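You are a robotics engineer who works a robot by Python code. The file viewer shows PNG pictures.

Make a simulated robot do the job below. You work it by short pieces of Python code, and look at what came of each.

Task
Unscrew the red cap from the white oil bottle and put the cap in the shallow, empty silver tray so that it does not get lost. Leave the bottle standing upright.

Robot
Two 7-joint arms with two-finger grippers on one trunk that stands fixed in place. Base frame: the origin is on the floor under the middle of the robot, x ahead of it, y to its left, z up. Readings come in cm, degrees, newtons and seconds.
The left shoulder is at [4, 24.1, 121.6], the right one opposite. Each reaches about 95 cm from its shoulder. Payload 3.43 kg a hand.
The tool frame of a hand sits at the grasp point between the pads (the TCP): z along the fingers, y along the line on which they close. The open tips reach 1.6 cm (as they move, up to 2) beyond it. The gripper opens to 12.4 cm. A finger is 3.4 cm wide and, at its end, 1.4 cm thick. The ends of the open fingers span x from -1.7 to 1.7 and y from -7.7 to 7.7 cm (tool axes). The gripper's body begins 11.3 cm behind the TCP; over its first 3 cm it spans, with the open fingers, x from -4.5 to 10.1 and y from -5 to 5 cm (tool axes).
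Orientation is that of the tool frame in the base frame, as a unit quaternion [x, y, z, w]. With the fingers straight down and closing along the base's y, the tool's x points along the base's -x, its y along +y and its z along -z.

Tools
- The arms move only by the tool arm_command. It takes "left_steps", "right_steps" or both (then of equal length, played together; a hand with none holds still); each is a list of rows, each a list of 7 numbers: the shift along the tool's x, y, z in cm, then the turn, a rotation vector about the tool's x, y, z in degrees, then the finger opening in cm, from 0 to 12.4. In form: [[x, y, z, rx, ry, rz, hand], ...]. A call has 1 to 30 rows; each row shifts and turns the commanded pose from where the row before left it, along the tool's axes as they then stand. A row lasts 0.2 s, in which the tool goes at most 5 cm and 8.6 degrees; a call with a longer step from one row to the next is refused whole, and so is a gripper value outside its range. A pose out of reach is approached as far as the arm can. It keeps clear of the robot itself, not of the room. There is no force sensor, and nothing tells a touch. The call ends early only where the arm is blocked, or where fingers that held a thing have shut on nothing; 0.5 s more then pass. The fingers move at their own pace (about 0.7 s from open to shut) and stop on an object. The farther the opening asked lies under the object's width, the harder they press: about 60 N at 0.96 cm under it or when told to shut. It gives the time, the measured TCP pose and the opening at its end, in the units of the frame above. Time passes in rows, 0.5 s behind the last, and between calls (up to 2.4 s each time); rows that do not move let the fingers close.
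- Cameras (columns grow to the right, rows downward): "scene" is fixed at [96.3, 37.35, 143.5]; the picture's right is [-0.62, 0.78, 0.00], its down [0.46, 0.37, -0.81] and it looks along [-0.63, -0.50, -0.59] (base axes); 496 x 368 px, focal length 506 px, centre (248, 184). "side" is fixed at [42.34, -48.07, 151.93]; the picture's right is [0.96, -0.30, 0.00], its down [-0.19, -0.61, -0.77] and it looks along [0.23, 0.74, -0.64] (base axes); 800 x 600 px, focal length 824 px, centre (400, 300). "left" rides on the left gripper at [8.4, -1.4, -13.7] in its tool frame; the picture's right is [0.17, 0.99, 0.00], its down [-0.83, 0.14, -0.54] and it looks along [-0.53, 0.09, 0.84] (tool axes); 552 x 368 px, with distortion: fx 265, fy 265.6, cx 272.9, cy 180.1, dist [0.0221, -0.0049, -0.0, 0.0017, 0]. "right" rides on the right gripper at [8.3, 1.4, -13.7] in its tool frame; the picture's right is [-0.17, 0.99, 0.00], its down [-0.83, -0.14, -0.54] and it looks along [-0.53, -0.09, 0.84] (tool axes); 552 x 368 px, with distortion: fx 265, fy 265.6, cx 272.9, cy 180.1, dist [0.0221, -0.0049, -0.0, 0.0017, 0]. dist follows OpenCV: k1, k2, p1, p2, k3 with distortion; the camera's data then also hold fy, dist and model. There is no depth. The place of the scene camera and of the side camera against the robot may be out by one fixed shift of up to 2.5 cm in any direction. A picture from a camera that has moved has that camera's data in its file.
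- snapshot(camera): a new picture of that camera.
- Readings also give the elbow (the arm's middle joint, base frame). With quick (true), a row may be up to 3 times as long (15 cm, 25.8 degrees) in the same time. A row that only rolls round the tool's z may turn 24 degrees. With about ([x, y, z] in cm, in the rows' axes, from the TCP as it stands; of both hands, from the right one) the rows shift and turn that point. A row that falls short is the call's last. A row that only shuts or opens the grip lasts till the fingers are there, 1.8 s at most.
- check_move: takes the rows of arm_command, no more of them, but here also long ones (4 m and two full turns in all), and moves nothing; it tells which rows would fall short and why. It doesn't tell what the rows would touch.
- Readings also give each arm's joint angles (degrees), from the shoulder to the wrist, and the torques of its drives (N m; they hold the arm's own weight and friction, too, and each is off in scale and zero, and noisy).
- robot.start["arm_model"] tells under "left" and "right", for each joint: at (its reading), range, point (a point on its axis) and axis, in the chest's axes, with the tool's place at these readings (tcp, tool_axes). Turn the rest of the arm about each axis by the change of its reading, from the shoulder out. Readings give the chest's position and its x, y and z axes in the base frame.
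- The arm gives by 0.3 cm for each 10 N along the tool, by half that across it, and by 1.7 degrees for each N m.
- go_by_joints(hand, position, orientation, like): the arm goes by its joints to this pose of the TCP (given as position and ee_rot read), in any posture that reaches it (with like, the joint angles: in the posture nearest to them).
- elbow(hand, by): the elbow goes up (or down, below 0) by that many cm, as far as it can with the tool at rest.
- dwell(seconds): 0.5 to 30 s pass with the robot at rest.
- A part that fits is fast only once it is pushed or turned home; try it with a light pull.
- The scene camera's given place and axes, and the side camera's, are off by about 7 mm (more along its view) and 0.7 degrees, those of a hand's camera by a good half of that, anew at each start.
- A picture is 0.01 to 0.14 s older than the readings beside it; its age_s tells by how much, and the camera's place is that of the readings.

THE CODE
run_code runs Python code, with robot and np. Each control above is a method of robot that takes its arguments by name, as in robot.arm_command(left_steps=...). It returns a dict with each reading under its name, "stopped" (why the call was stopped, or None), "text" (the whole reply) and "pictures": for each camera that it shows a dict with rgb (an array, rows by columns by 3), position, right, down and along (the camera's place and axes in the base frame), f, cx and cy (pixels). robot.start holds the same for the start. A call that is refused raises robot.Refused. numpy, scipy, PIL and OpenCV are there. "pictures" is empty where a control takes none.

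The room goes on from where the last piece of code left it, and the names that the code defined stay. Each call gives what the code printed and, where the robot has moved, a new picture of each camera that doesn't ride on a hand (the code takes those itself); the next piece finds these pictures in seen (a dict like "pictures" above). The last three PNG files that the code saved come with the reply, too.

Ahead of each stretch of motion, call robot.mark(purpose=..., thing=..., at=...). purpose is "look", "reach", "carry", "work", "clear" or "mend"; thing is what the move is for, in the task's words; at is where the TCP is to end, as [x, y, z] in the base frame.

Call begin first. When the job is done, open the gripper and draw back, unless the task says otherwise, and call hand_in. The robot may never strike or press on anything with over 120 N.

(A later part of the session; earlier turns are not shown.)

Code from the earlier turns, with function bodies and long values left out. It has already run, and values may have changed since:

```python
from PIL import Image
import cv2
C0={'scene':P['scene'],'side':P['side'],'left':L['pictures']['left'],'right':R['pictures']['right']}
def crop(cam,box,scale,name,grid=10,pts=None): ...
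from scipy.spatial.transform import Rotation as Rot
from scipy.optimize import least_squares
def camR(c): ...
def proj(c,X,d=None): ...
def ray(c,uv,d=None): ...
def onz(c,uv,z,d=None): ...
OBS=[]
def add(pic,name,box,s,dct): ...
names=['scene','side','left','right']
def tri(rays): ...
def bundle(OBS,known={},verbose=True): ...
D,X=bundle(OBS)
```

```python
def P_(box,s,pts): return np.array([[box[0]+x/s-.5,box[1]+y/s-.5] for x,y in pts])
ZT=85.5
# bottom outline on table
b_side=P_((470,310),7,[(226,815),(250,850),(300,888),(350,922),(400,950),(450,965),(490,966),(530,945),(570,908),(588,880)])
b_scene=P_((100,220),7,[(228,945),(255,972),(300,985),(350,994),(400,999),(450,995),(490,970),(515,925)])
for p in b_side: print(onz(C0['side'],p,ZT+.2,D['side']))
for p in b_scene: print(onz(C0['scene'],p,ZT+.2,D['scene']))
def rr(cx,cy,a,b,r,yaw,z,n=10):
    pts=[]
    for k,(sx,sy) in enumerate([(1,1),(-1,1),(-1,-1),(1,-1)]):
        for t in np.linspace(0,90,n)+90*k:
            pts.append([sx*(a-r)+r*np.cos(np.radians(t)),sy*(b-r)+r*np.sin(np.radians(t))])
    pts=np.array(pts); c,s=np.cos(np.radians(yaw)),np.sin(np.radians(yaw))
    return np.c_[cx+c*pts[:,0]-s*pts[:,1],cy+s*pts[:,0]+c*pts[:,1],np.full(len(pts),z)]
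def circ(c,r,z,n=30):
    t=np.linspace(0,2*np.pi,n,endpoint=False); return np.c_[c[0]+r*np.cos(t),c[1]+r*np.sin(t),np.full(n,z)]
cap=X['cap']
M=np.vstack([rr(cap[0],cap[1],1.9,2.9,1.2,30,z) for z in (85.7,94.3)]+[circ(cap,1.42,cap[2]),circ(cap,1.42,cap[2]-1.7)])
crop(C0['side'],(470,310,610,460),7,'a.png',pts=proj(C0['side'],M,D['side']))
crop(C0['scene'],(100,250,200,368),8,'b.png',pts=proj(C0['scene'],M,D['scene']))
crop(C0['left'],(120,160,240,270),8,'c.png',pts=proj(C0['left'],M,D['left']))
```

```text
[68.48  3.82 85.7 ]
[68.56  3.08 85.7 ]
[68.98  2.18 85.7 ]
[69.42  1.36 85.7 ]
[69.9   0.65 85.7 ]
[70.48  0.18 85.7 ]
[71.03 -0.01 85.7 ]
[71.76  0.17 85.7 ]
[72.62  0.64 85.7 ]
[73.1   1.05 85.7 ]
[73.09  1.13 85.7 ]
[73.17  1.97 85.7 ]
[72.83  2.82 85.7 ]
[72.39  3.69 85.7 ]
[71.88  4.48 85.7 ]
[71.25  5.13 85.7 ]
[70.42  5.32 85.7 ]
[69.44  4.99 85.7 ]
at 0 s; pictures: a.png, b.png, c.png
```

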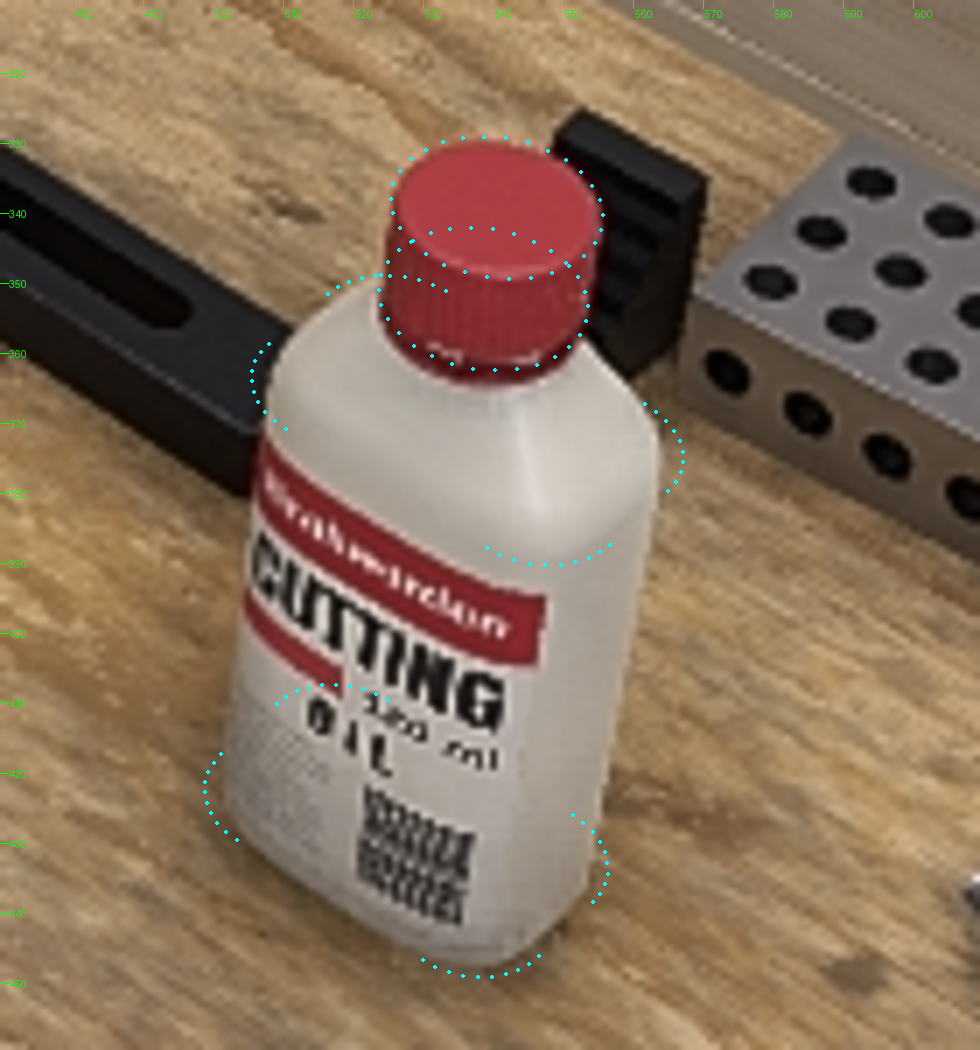

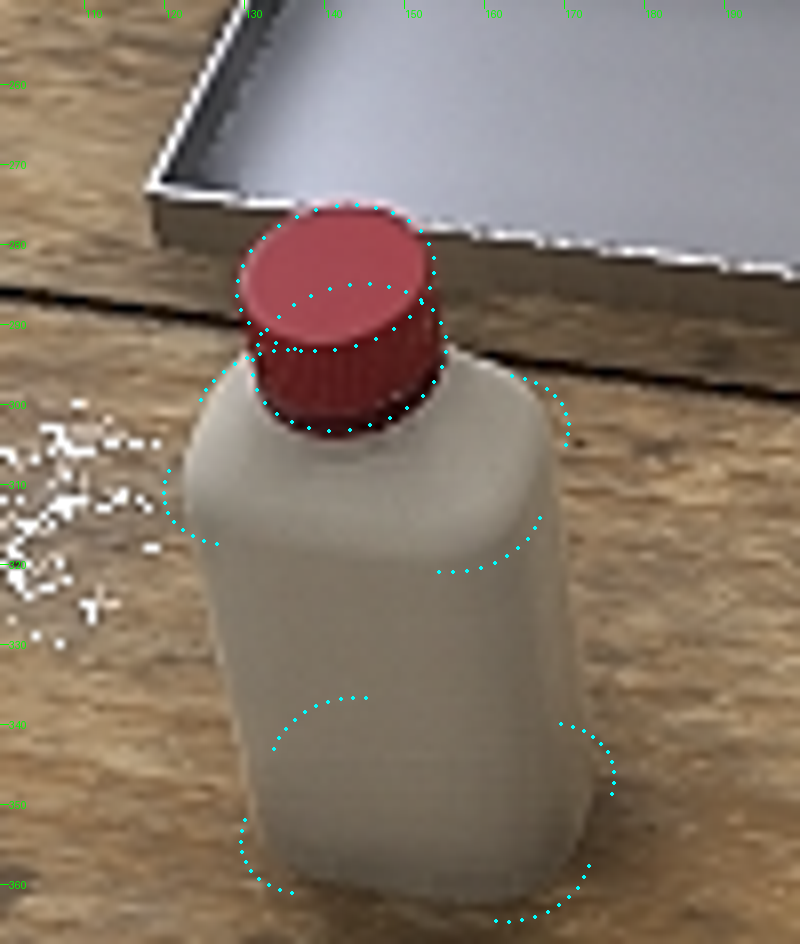

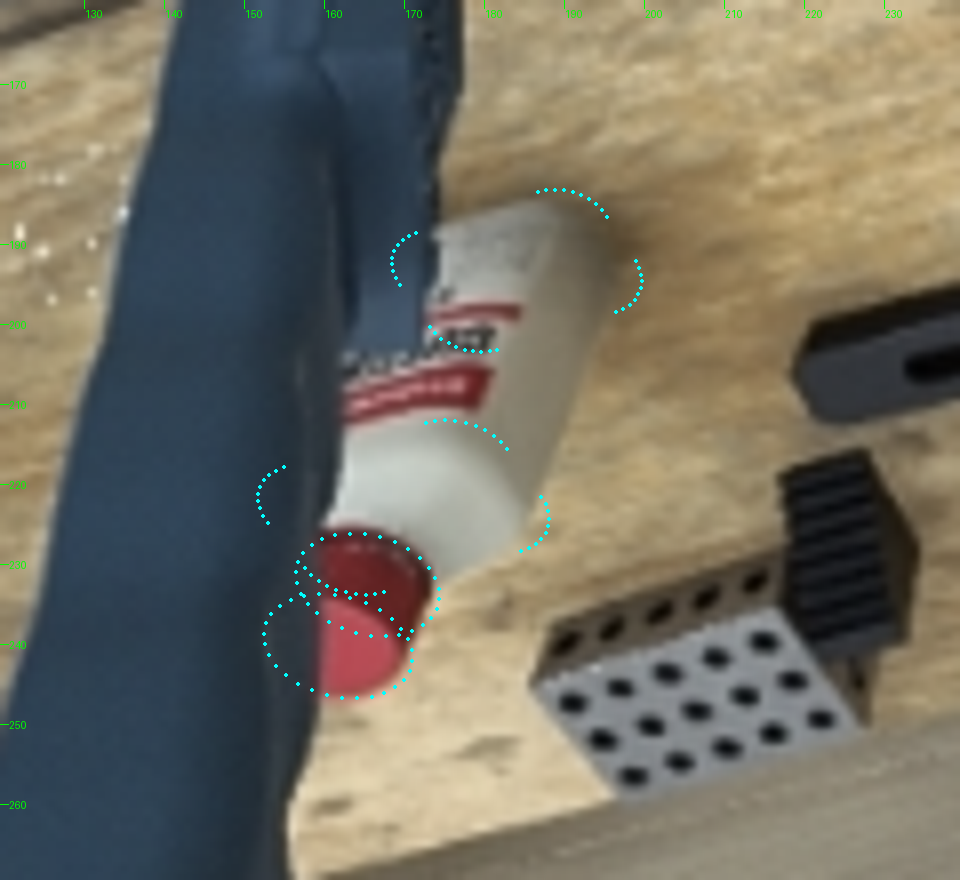

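```python
from scipy.spatial.transform import Slerp
AM=robot.start['arm_model']; CH=np.array(robot.start['chest position'])
def fk(h,q):
    m=AM[h]; Rm=np.eye(3); t=np.zeros(3); pts=[]
    for i in range(7):
        p=np.array(m['point'][i]); a=np.array(m['axis'][i]); a/=np.linalg.norm(a)
        pts.append(Rm@p+t+CH)
        Ri=Rot.from_rotvec(a*np.radians(q[i]-m['at'][i])).as_matrix()
        t=t+Rm@(p-Ri@p); Rm=Rm@Ri
    return Rm@np.array(m['tcp'])+t+CH, Rot.from_matrix(Rm@np.array(m['tool_axes']).T), np.array(pts)
Rdown=Rot.from_quat([0,1,0,0])
def down(yaw): return Rot.from_euler('z',yaw,degrees=True)*Rdown
def sidep(yaw,pitch): return Rot.from_euler('z',yaw,degrees=True)*Rot.from_euler('y',-(90-pitch),degrees=True)*Rdown
CMD={h:[np.array(robot.start[h+'_position'],float),Rot.from_quat(robot.start[h+'_ee_rot']),12.4] for h in ('left','right')}
def rows_from(start,poses):
    p,r=start[0],start[1]; out=[]
    for p2,r2,w in poses:
        out.append([float(v) for v in list(r.inv().apply(p2-p))+list((r.inv()*r2).as_rotvec(degrees=True))+[w]])
        p,r=p2,r2
    return out
def ease(n,k=1.0):
    t=np.arange(1,n+1)/n; return (1-k)*t+k*(3*t*t-2*t**3)
def curve(start,end,n,ctrl=(),k=0.7):
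    pts=[np.array(start[0],float)]+[np.array(c,float) for c in ctrl]+[np.array(end[0],float)]
    sl=Slerp([0,1],Rot.concatenate([start[1],end[1]])); out=[]
    for s in np.clip(ease(n,k),0,1):
        q=pts
        while len(q)>1: q=[a*(1-s)+b*s for a,b in zip(q,q[1:])]
        out.append([q[0],sl(s),float(np.clip(start[2]+(end[2]-start[2])*s,0,12.4))])
    return out
print(sidep(30,37).as_matrix())
for tgt in ([70.9,2.8,98.5],[68.5,3.6,98.5],[67.5,3.9,98.5],[67.5,3.9,106]):
    r=robot.check_move(left_steps=rows_from(CMD['left'],curve(CMD['left'],[tgt,down(0),6],10)))
    print(tgt,r['text'])
print(r.keys())
r=robot.check_move(right_steps=rows_from(CMD['right'],curve(CMD['right'],[[70.9,2.8,91],sidep(30,37),10],15)))
print(r['text'])
```

```text
[[-0.52 -0.5   0.69]
 [-0.3   0.87  0.4 ]
 [-0.8   0.   -0.6 ]]
[70.9, 2.8, 98.5] left hand would fall short: row 9, 10 (row 9: joint 7 at its end (1 is at the shoulder); short by 2.1 cm and 0.0 degrees; another posture of the arm reaches the last pose)
[68.5, 3.6, 98.5] every row is in reach
[67.5, 3.9, 98.5] every row is in reach
[67.5, 3.9, 106] left hand would fall short: row 10 (row 10: joint 7 at its end (1 is at the shoulder); short by 1.0 cm and 0.0 degrees; another posture of the arm reaches the last pose)
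dict_keys(['stopped', 'text', 'left hand would fall short', 'pictures'])
every row is in reach
at 0 s; pictures: scene, side
```

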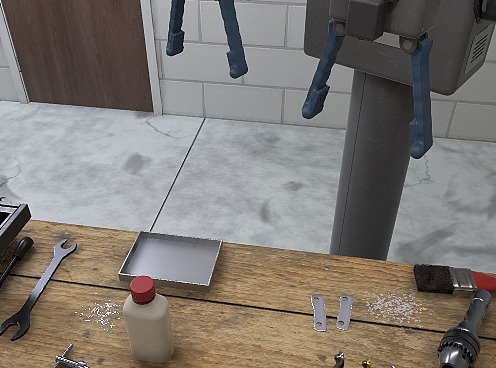

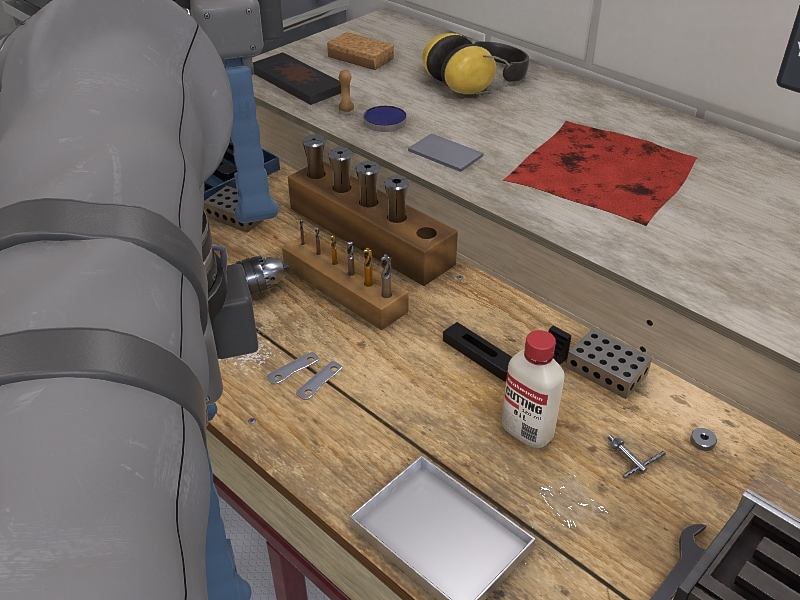

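```python
crop(C0['scene'],(150,0,470,180),4,'a.png',20)
crop(C0['side'],(150,0,330,260),4,'b.png',20)
crop(C0['side'],(150,230,330,600),3,'c.png',20)
```

```text
at 0 s; pictures: a.png, b.png, c.png
```

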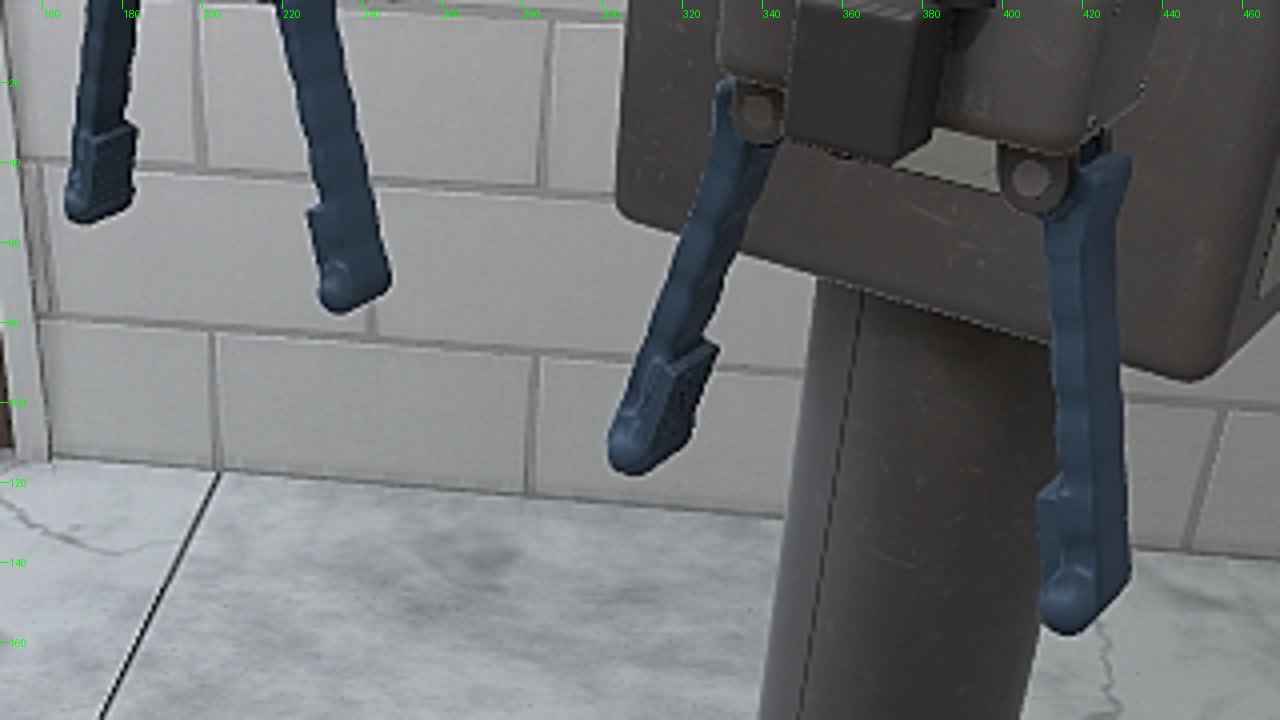

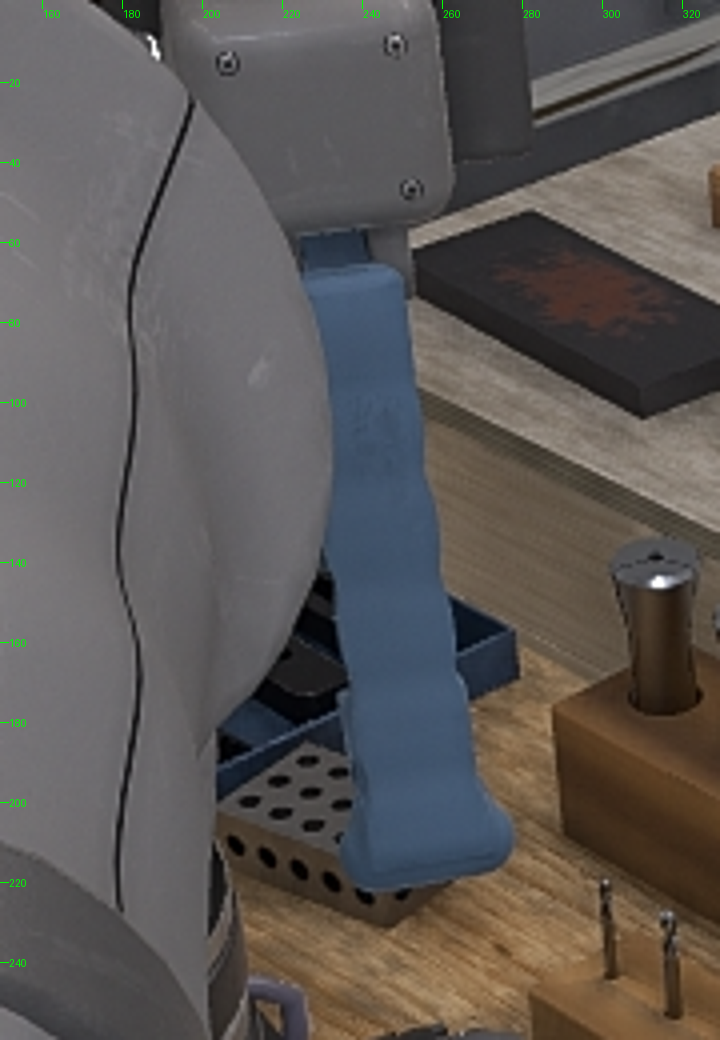

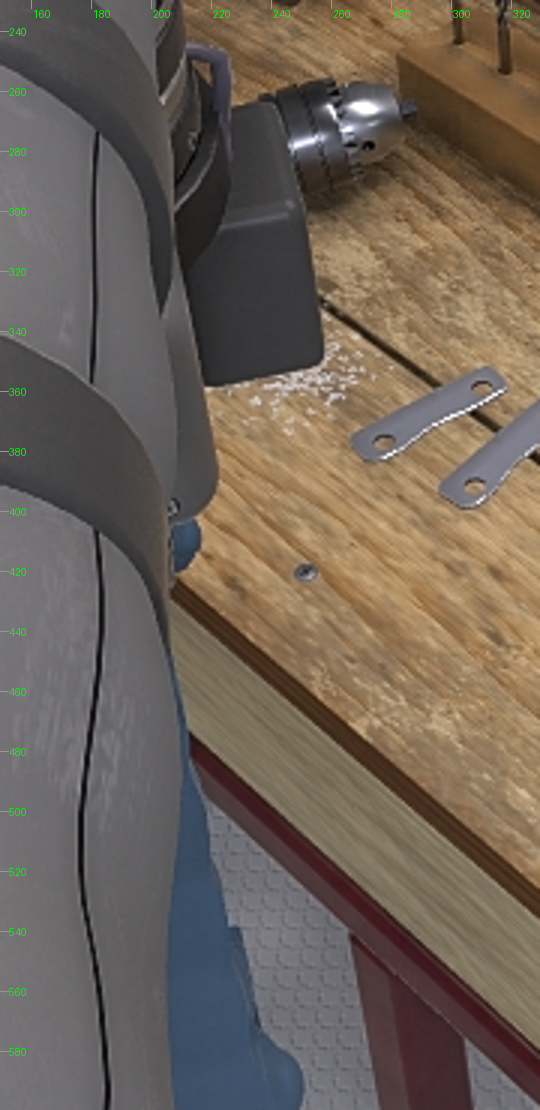

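```python
YAW=29.5; PIT=30
Rr=sidep(YAW,PIT); zr=Rr.apply([0,0,1])
G=np.array([cap[0],cap[1],91.3])
preR=[G-7*zr,Rr,9.5]
B2=np.array([67.7,3.5])
preL=[np.r_[B2,103.5],down(15),6.0]
n=16
pr=curve(CMD['right'],preR,n,ctrl=[preR[0]-12*zr])
pl=curve(CMD['left'],preL,n,ctrl=[[63,8,112]])
rr_=rows_from(CMD['right'],pr); rl_=rows_from(CMD['left'],pl)
def mx(rows):
    a=np.array(rows); return np.linalg.norm(a[:,:3],axis=1).max(),np.linalg.norm(a[:,3:6],axis=1).max()
print(mx(rr_),mx(rl_))
print(robot.check_move(left_steps=rl_,right_steps=rr_)['text'])
# whole plan, coarse
GR=[np.r_[B2,91.3],Rr,5.3]
pr2=pr[1::2]+[[G,Rr,5.3],GR,GR]+[GR]*11
pl2=pl[1::2]+[preL,preL,[np.r_[B2,98.5],down(15),2.7]]+[[np.r_[B2,98.5],down(15+30*k),2.7] for k in range(1,12)]
print(robot.check_move(left_steps=rows_from(CMD['left'],pl2),right_steps=rows_from(CMD['right'],pr2))['text'],len(pl2))
for y0 in (0,5,10):
    pl3=curve(CMD['left'],[preL[0],down(y0),6],n,ctrl=[[63,8,112]])
    print(y0,robot.check_move(left_steps=rows_from(CMD['left'],pl3))['text'])
# finger geometry from the scene picture
def onx(c,uv,x,d):
    p,v=ray(c,uv,d); return p+v*(x-p[0])/v[0]
for nm,uv,dx in [('pivR',(758,113),1.5),('pivL',(1031,178),1.5),('tipR',(632,450),1.0),('tipL',(1067,607),1.0),('padrearR',(677,363),1.0),('padrearL',(1037,497),1.0)]:
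    print(nm,onx(C0['scene'],P_((150,0),4,[uv])[0],46.34+dx,D['scene'])-np.array(robot.start['left_position']))
```

```text
(np.float64(3.1788998140210922), np.float64(5.560234174800178)) (np.float64(2.4369514124457305), np.float64(1.2508685543287752))
right hand would fall short: row 13, 14, 15, 16 (row 13: joint 5 at its end (1 is at the shoulder); short by 0.3 cm and 1.0 degrees; another posture of the arm reaches the last pose)
right hand would fall short: row 7, 8, 9, 10, 11, 12, 13, 14, 15, 16, 17, 18, 19, 20, 21, 22 (row 7: joint 5 at its end (1 is at the shoulder); short by 1.8 cm and 5.0 degrees; another posture of the arm reaches the last pose) 22
0 left hand would fall short: row 16 (row 16: joint 7 at its end (1 is at the shoulder); short by 0.7 cm and 1.0 degrees; another posture of the arm reaches the last pose)
5 every row is in reach
10 every row is in reach
pivR [ 1.5  -3.91  9.68]
pivL [1.5  3.75 9.72]
tipR [ 1.   -7.23 -1.6 ]
tipL [ 1.    6.84 -1.7 ]
padrearR [ 1.   -5.94  1.69]
padrearL [1.   5.39 1.19]
at 0 s; pictures: scene, side
```

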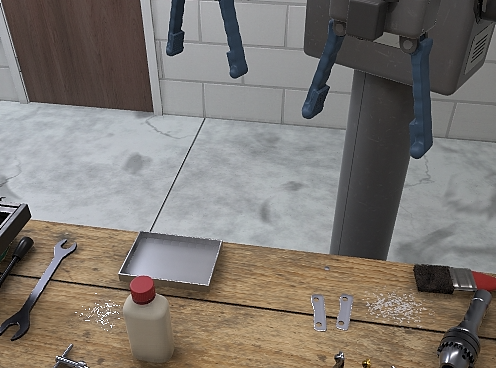

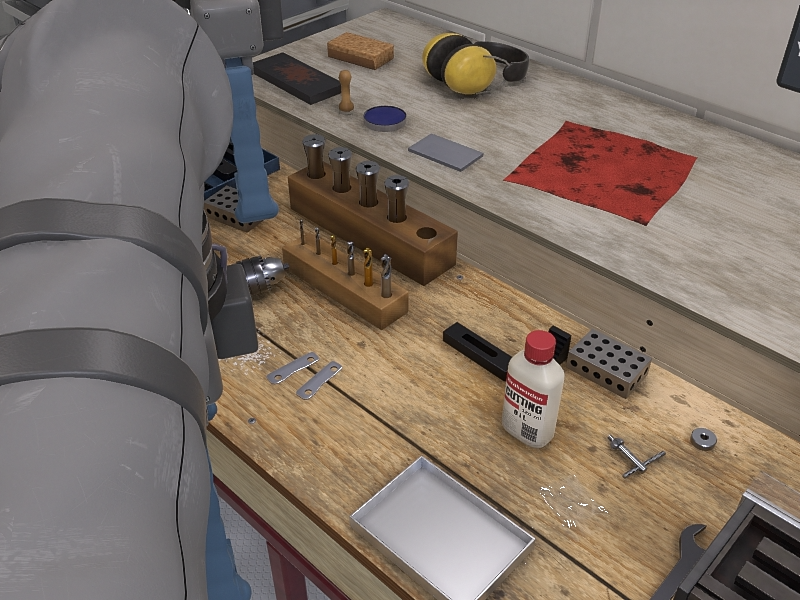

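```python
def ik(h,p,r,q0,ez=None,bounds=True):
    rg=np.array(AM[h]['range'],float)
    def res(q):
        P1,R1,pts=fk(h,q)
        out=list(P1-p)+list((r.inv()*R1).as_rotvec(degrees=True)*.5)
        if ez is not None: out.append((pts[3][2]-ez)*.1)
        out+=list((q-q0)*1e-4)
        return np.array(out)
    s=least_squares(res,np.clip(q0,rg[:,0]+.1,rg[:,1]-.1),bounds=(rg[:,0],rg[:,1]) if bounds else (-np.inf,np.inf))
    return s.x,np.abs(s.fun[:6]).max(),fk(h,s.x)[2][3]
q0=np.array(AM['right']['at'])
for nm,p in (('pre',preR[0]),('G',G),('B2',GR[0])):
  for ez in (125,120,115,110,105,100):
    sols=[]
    for qi in ([70,30,-60,90,-150,60,-160],[70,30,-60,90,10,-60,30]):
        q,e,el=ik('right',p,Rr,np.array(qi,float),ez,bounds=False); sols.append(q)
    print(nm,ez,el.round(0),sols[0].round(0),sols[1][4:].round(0))
```

```text
pre 125 [ 38. -37. 125.] [  99.   25. -125.  105. -183.   48.  -86.] [ 22. -48. 119.]
pre 120 [ 37. -40. 120.] [  89.   29. -113.  105. -179.   50. -102.] [ 27. -50. 104.]
pre 115 [ 36. -41. 115.] [  79.   32. -100.  105. -177.   53. -116.] [ 31. -53.  92.]
pre 110 [ 34. -41. 110.] [  69.   33.  -87.  105. -176.   57. -130.] [ 34. -57.  80.]
pre 105 [ 32. -41. 105.] [  58.   31.  -73.  105. -176.   61. -143.] [ 36. -61.  69.]
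pre 100 [ 30. -38. 100.] [  48.   27.  -60.  105. -178.   65. -158.] [ 38. -65.  58.]
G 125 [ 40. -30. 125.] [  99.   13. -134.   89. -185.   38.  -69.] [ 15. -38. 130.]
G 120 [ 39. -34. 120.] [  90.   19. -120.   89. -179.   40.  -91.] [ 22. -40. 110.]
G 115 [ 38. -36. 115.] [  81.   23. -106.   89. -175.   43. -109.] [ 27. -43.  94.]
G 110 [ 37. -36. 110.] [  71.   24.  -91.   89. -174.   47. -125.] [ 31. -47.  79.]
G 105 [ 35. -36. 105.] [  60.   23.  -77.   89. -174.   51. -141.] [ 33. -51.  66.]
G 100 [ 32. -34. 100.] [  50.   19.  -62.   89. -175.   55. -157.] [ 34. -55.  52.]
B2 125 [ 40. -31. 125.] [  99.   14. -133.   95. -186.   45.  -73.] [ 17. -45. 131.]
B2 120 [ 39. -34. 120.] [  90.   20. -119.   95. -182.   47.  -91.] [ 22. -47. 113.]
B2 115 [ 38. -36. 115.] [  81.   24. -106.   95. -180.   49. -107.] [ 26. -49.  99.]
B2 110 [ 36. -37. 110.] [  71.   25.  -93.   95. -179.   52. -122.] [ 29. -52.  85.]
B2 105 [ 34. -37. 105.] [  60.   25.  -79.   95. -179.   55. -137.] [ 31. -55.  73.]
B2 100 [ 32. -35. 100.] [  50.   22.  -65.   95. -180.   59. -152.] [ 32. -59.  60.]
at 0 s; pictures: none, as the robot has not moved
```

```python
for yaw,pit in ((29.5,37),(29.5,40),(34,37),(34,40),(40,35),(40,40),(45,35),(45,40)):
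    R_=sidep(yaw,pit); z_=R_.apply([0,0,1]); out=[]
    for p in (G-7*z_,G,GR[0]):
        out.append([int(ik('right',p,R_,np.array([70,30,-60,90,-150,60,-160.]),ez,bounds=False)[0][4]) for ez in (122,115,108,101)])
    print(yaw,pit,out)
for yaw,pit,yaw2 in ((31,38,40),(31,40,40),(31,42,36)):
    R_=sidep(yaw,pit); z_=R_.apply([0,0,1]); R2=sidep(yaw2,pit)
    u=lambda a:np.array([np.cos(np.radians(a)),np.sin(np.radians(a)),0])
    G_=np.r_[cap[:2],91]-.6*u(yaw); pre=[G_-6*z_,R_,9.5]; G2=[np.r_[B2,91]-.6*u(yaw2),R2,5.3]
    pr=curve(CMD['right'],pre,14,ctrl=[pre[0]-12*z_]); pl=curve(CMD['left'],preL,14,ctrl=[[63,8,112]])
    pr2=pr+[[G_,R_,5.3],G2,G2]+[G2]*11
    pl2=pl+[preL,preL,[np.r_[B2,98.7],down(15),2.7]]+[[np.r_[B2,98.7],down(15+29*k),2.7] for k in range(1,12)]
    print(yaw,pit,yaw2,robot.check_move(left_steps=rows_from(CMD['left'],pl2),right_steps=rows_from(CMD['right'],pr2))['text'])
```

```text
29.5 37 [[-162, -163, -166, -173], [-160, -159, -163, -170], [-165, -165, -168, -174]]
29.5 40 [[-154, -158, -164, -172], [-151, -154, -160, -169], [-158, -160, -165, -172]]
34 37 [[-157, -157, -160, -166], [-157, -154, -156, -163], [-163, -160, -162, -167]]
34 40 [[-149, -152, -157, -166], [-147, -148, -154, -163], [-154, -155, -159, -167]]
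40 35 [[-155, -150, -151, -156], [-159, -147, -148, -154], [-166, -156, -155, -159]]
40 40 [[-140, -142, -148, -158], [-137, -138, -144, -155], [-147, -146, -150, -158]]
45 35 [[-144, -138, -141, -148], [-151, -135, -137, -146], [-161, -146, -145, -150]]
45 40 [[-128, -132, -140, -151], [-124, -127, -136, -149], [-138, -137, -142, -152]]
31 38 40 every row is in reach
31 40 40 every row is in reach
31 42 36 every row is in reach
at 0 s; pictures: scene, side
```

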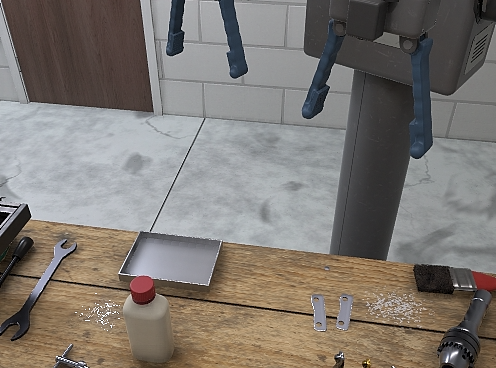

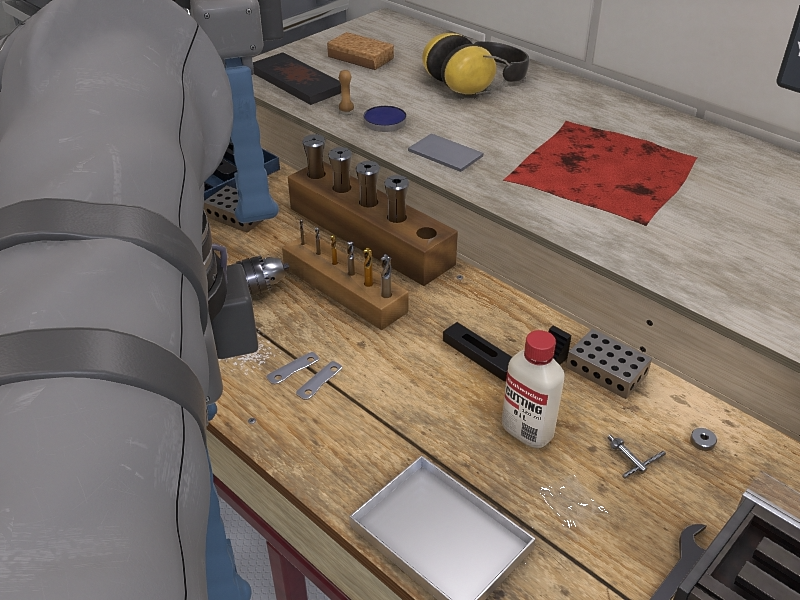

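```python
def go(left=None,right=None,check=True):
    kw={}
    if left: kw['left_steps']=rows_from(CMD['left'],left)
    if right: kw['right_steps']=rows_from(CMD['right'],right)
    if check:
        t=robot.check_move(**kw)['text']
        if 'every row is in reach' not in t: raise Exception(t)
    r=robot.arm_command(**kw)
    if left: CMD['left']=list(left[-1])
    if right: CMD['right']=list(right[-1])
    print(r['text']); print('stopped',r['stopped'])
    for h in CMD:
        print(h,'err',np.array(r[h+'_position'])-CMD[h][0],(Rot.from_quat(r[h+'_ee_rot'])*CMD[h][1].inv()).as_rotvec(degrees=True))
    return r
def snaps(save=True):
    out={}
    for k in ('left','right'):
        out[k]=robot.snapshot(camera=k)['pictures'][k]
        if save: Image.fromarray(out[k]['rgb']).resize((1104,736),Image.BICUBIC).save(k+'.png')
    return out
YAW=30.5;PIT=38.5
Rr=sidep(YAW,PIT); zr=Rr.apply([0,0,1])
G=np.r_[cap[:2],91]-.6*u(YAW)
preR=[G-6*zr,Rr,9.5]; preL=[np.array([66.5,5.5,104.5]),down(12),6.0]
pr=curve(CMD['right'],preR,14,ctrl=[preR[0]-12*zr]); pl=curve(CMD['left'],preL,14,ctrl=[[61,11,112]])
robot.mark(purpose='reach',thing='white oil bottle',at=[float(v) for v in preR[0]])
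r=go(left=pl,right=pr)
C1=snaps()
```

```text
time_s: 3.7
left_position: [66.62, 5.42, 104.4]
left_ee_rot: [-0.107, 0.994, -0.001, -0.002]
left_width: 5.88
left_joint angles: [99.6, 7.6, -96.7, 50.8, -115.6, 112.1, -161.6]
left_joint torques: [31.12, 0.1, 6.51, -0.77, 0.2, -0.19, -0.1]
left_elbow: [40.18, 25.71, 127.2]
right_position: [66.44, -0.0, 94.59]
right_ee_rot: [-0.236, 0.869, 0.115, 0.418]
right_width: 9.6
right_joint angles: [73.1, 30.4, -86.6, 100.8, -161.0, 59.8, -141.1]
right_joint torques: [21.02, -0.29, 11.23, 2.92, -0.32, -0.8, 0.05]
right_elbow: [35.77, -40.16, 112.14]
left joints allow a turn about the tool's z of: [10.0, -350.0]
right joints allow a turn about the tool's z of: [320.0, -80.0]
chest position: [-0.05, -0.15, 121.57]
chest axes: [[1.0, 0.0, 0.0], [0.0, 1.0, 0.0], [0.0, 0.0, 1.0]]
stopped None
left err [ 0.12 -0.08 -0.1 ] [-0.14  0.22  0.29]
right err [ 0.06 -0.11 -0.15] [ 0.08  0.15 -0.04]
at 4 s; pictures: scene, side, left.png, right.png
```

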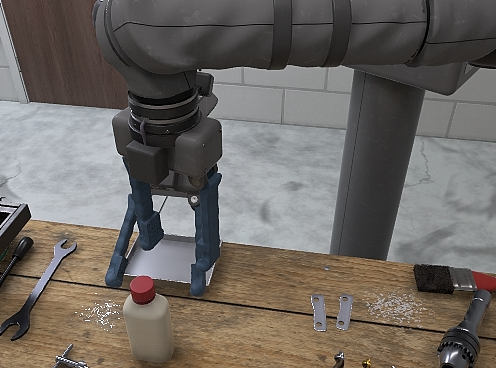

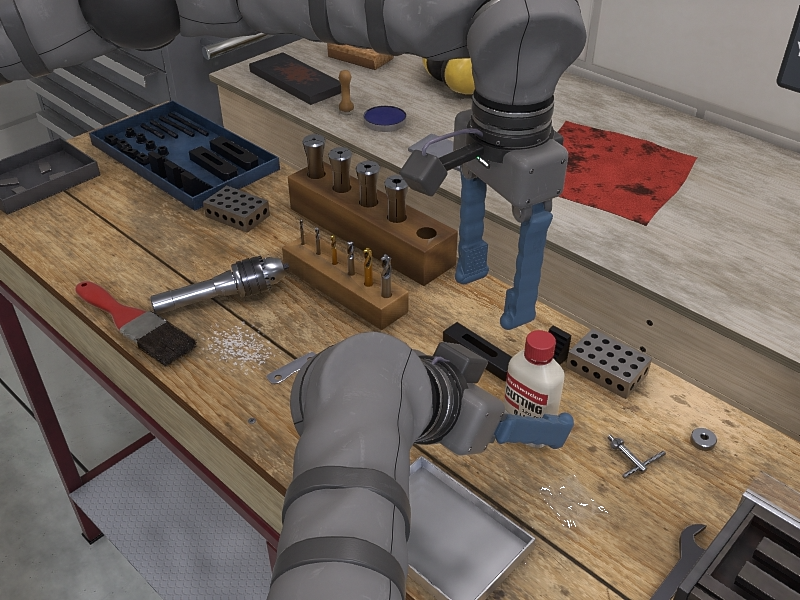

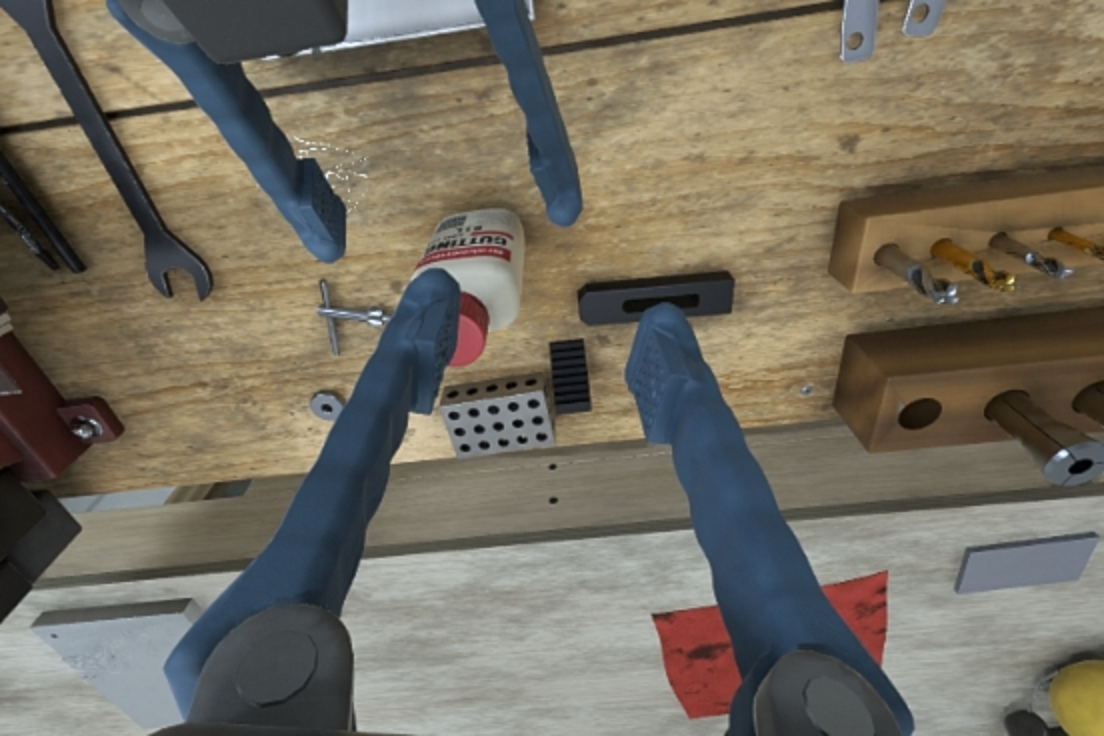

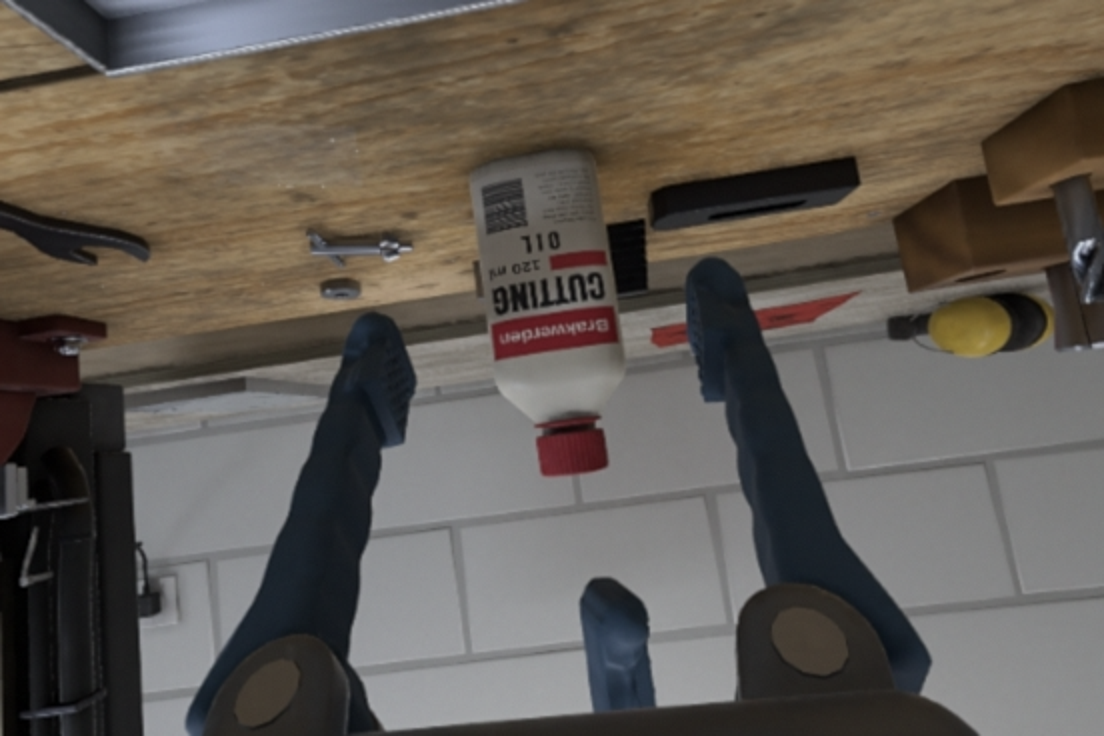

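```python
C1.update(seen)
def model(c,yaw=30,zt=ZT):
    return np.vstack([rr(c[0],c[1],1.8,2.65,1.2,yaw,z) for z in (zt+.2,zt+8.8)]+[circ(c,1.38,c[2]),circ(c,1.38,c[2]-1.6)])
M=model(cap)
crop(C1['right'],(200,60,350,250),6,'a.png',pts=proj(C1['right'],M,D['right']))
crop(C1['left'],(140,90,320,260),6,'b.png',pts=proj(C1['left'],np.vstack([M]+list(X.values())),D['left']))
crop(C1['right'],(250,190,320,250),14,'c.png')
```

```text
at 4 s; pictures: a.png, b.png, c.png
```

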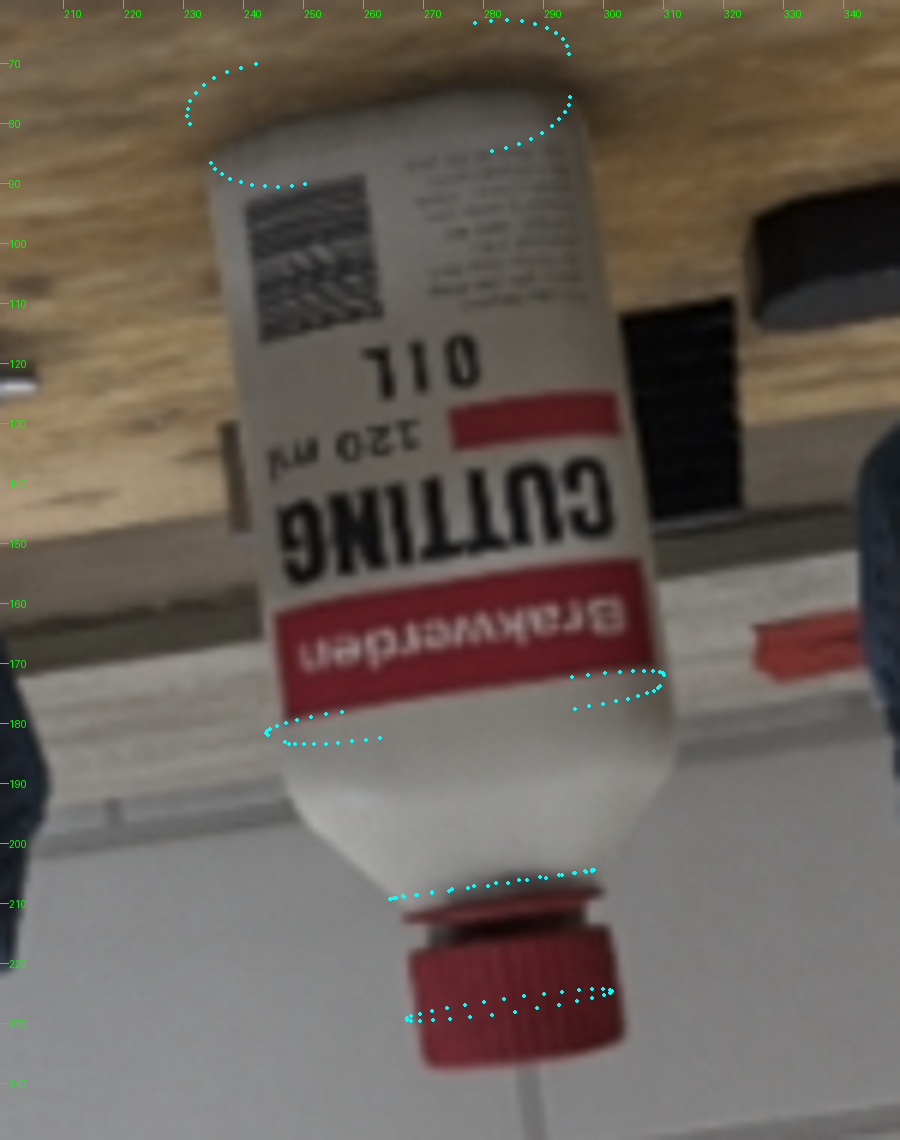

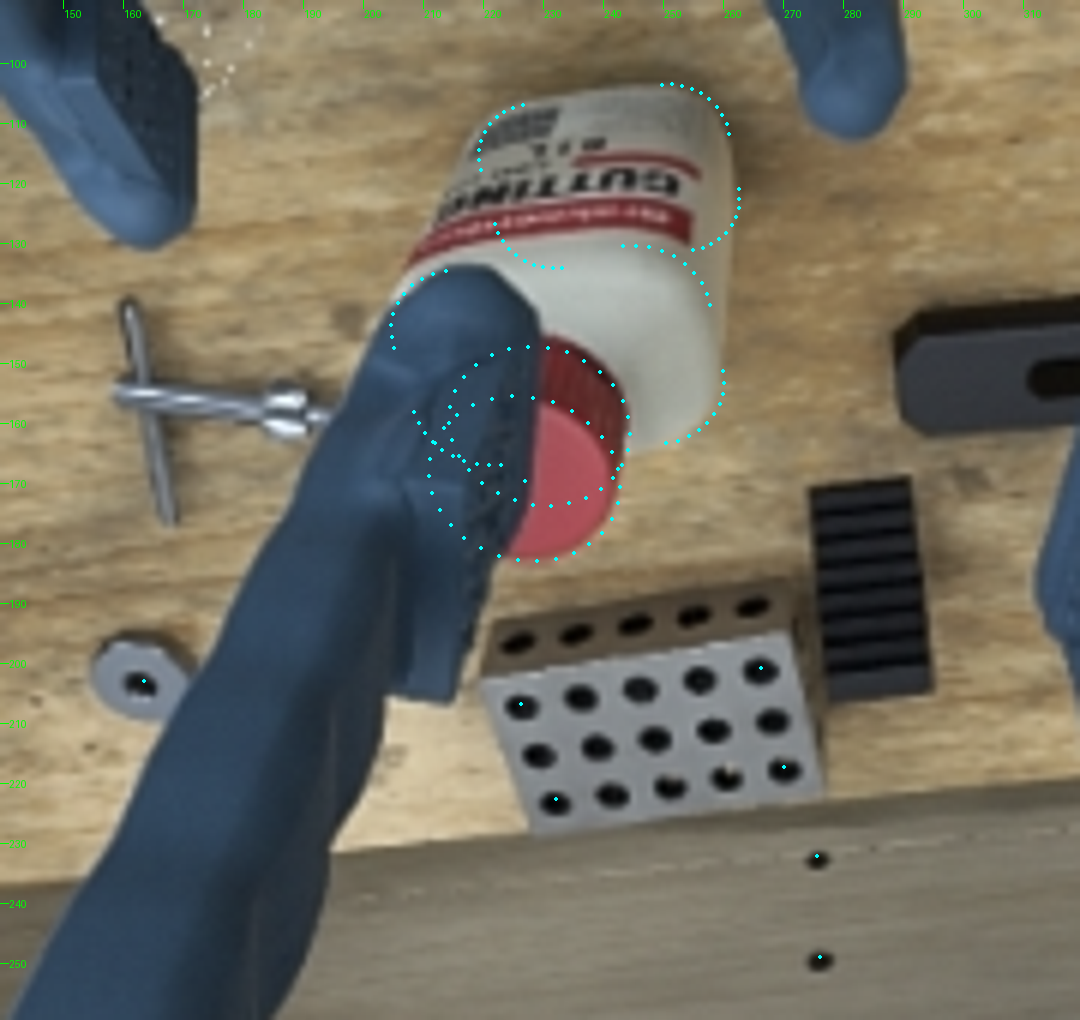

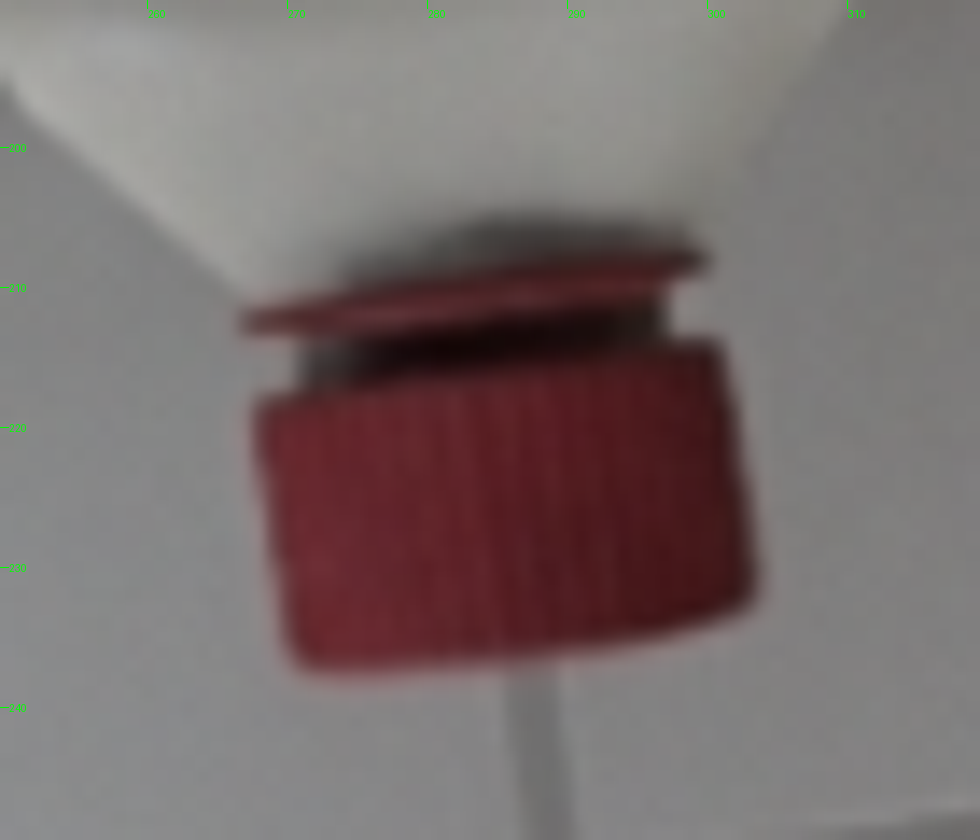

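```python
add(C1['right'],'right',(250,190),14,dict(cap=(524,640)))
add(C1['right'],'right',(0,0),2,dict(FR=(106,75),w=(340,295)))
add(C1['left'],'left',(140,90),6,dict(cap=(521,480),w=(141,685),hNR=(521,707),hNL=(761,671),hFL=(785,771),hFR=(555,804),bh1=(818,860),bh2=(821,961)))
add(C1['left'],'left',(0,0),2,dict(s2=(807,390),B2=(854,41),A2=(919,13)))
D,X=bundle(OBS)
def balls(r,h):
    w=r[h+'_width']; y=w/2+.72; z=-9.7+np.sqrt(11.05**2-(y-3.83)**2)
    T=np.array([[sx,sy*y,z] for sx in (1,-1) for sy in (1,-1)])
    return np.array(r[h+'_position'])+Rot.from_quat(r[h+'_ee_rot']).apply(T)
def ballring(c,B,rad=.7):
    out=[]
    for b in B:
        v=b-c['position']; v/=np.linalg.norm(v); a=np.cross(v,c['down']); a/=np.linalg.norm(a); bb=np.cross(v,a)
        out+= [b]+[b+rad*(np.cos(t)*a+np.sin(t)*bb) for t in np.linspace(0,6.28,16)]
    return np.array(out)
r1=r
BB=np.vstack([balls(r1,'left'),balls(r1,'right')])
crop(C1['right'],(160,110,390,350),5,'a.png',pts=proj(C1['right'],ballring(C1['right'],BB),D['right']))
crop(C1['left'],(130,70,370,230),5,'b.png',pts=proj(C1['left'],ballring(C1['left'],BB),D['left']))
crop(C1['side'],(440,240,600,460),5,'c.png',pts=proj(C1['side'],ballring(C1['side'],BB),D['side']))
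```

```text
cost 19.9414598168049 shift [-1.59  0.28 -0.11]
scene [ 1.43 -0.56  0.77 -0.06 -0.2  -0.2 ]
side [-1.68  0.38 -0.32 -0.3   0.23  0.03]
left [ 0.1   0.09 -0.62 -0.24  0.3   0.23]
right [ 0.19 -0.   -0.73 -0.26  0.11  0.41]
A1 [47.15 18.15 86.31] raw [47.8  17.93 85.93] sd [0.13 0.19 0.16]
A2 [51.29 19.9  86.31] raw [51.86 19.63 85.9 ] sd [0.13 0.18 0.16]
B1 [49.9  14.94 86.34] raw [50.56 14.71 86.  ] sd [0.13 0.19 0.16]
B2 [53.45 17.63 86.34] raw [54.02 17.35 85.96] sd [0.13 0.18 0.16]
FL [58.55  1.75 87.59] raw [60.17  1.8  88.19] sd [0.13 0.19 0.17]
FR [ 65.31 -10.3   87.64] raw [ 66.13 -10.5   87.37] sd [0.14 0.19 0.17]
NL [49.97 -2.99 87.62] raw [50.68 -3.21 87.38] sd [0.14 0.2  0.17]
NR [ 56.73 -15.11  87.6 ] raw [ 57.26 -15.84  86.68] sd [0.15 0.21 0.18]
bh1 [94.32 17.33 78.23] raw [94.55 17.06 78.28] sd [0.22 0.2  0.27]
bh2 [94.42 17.43 82.69] raw [94.81 17.24 82.56] sd [0.21 0.2  0.25]
cap [70.61  2.89 99.01] raw [71.44  2.79 98.76] sd [0.12 0.18 0.16]
hFL [82.55 11.59 88.71] raw [83.01 11.44 88.62] sd [0.14 0.18 0.19]
hFR [85.63  6.63 88.72] raw [86.12  6.51 88.6 ] sd [0.15 0.18 0.19]
hNL [79.9   9.94 88.72] raw [80.3   9.77 88.71] sd [0.14 0.18 0.19]
hNR [83.    4.97 88.72] raw [83.43  4.84 88.7 ] sd [0.14 0.18 0.19]
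s1 [43.35 12.81 86.1 ] raw [44.   12.57 85.82] sd [0.14 0.19 0.16]
s2 [72.99 29.31 86.11] raw [73.46 29.25 85.52] sd [0.15 0.18 0.17]
w [87.27 -3.94 86.92] raw [87.93 -3.94 86.56] sd [0.16 0.19 0.18]
res left cap [-1.4   0.01]
at 4 s; pictures: a.png, b.png, c.png
```

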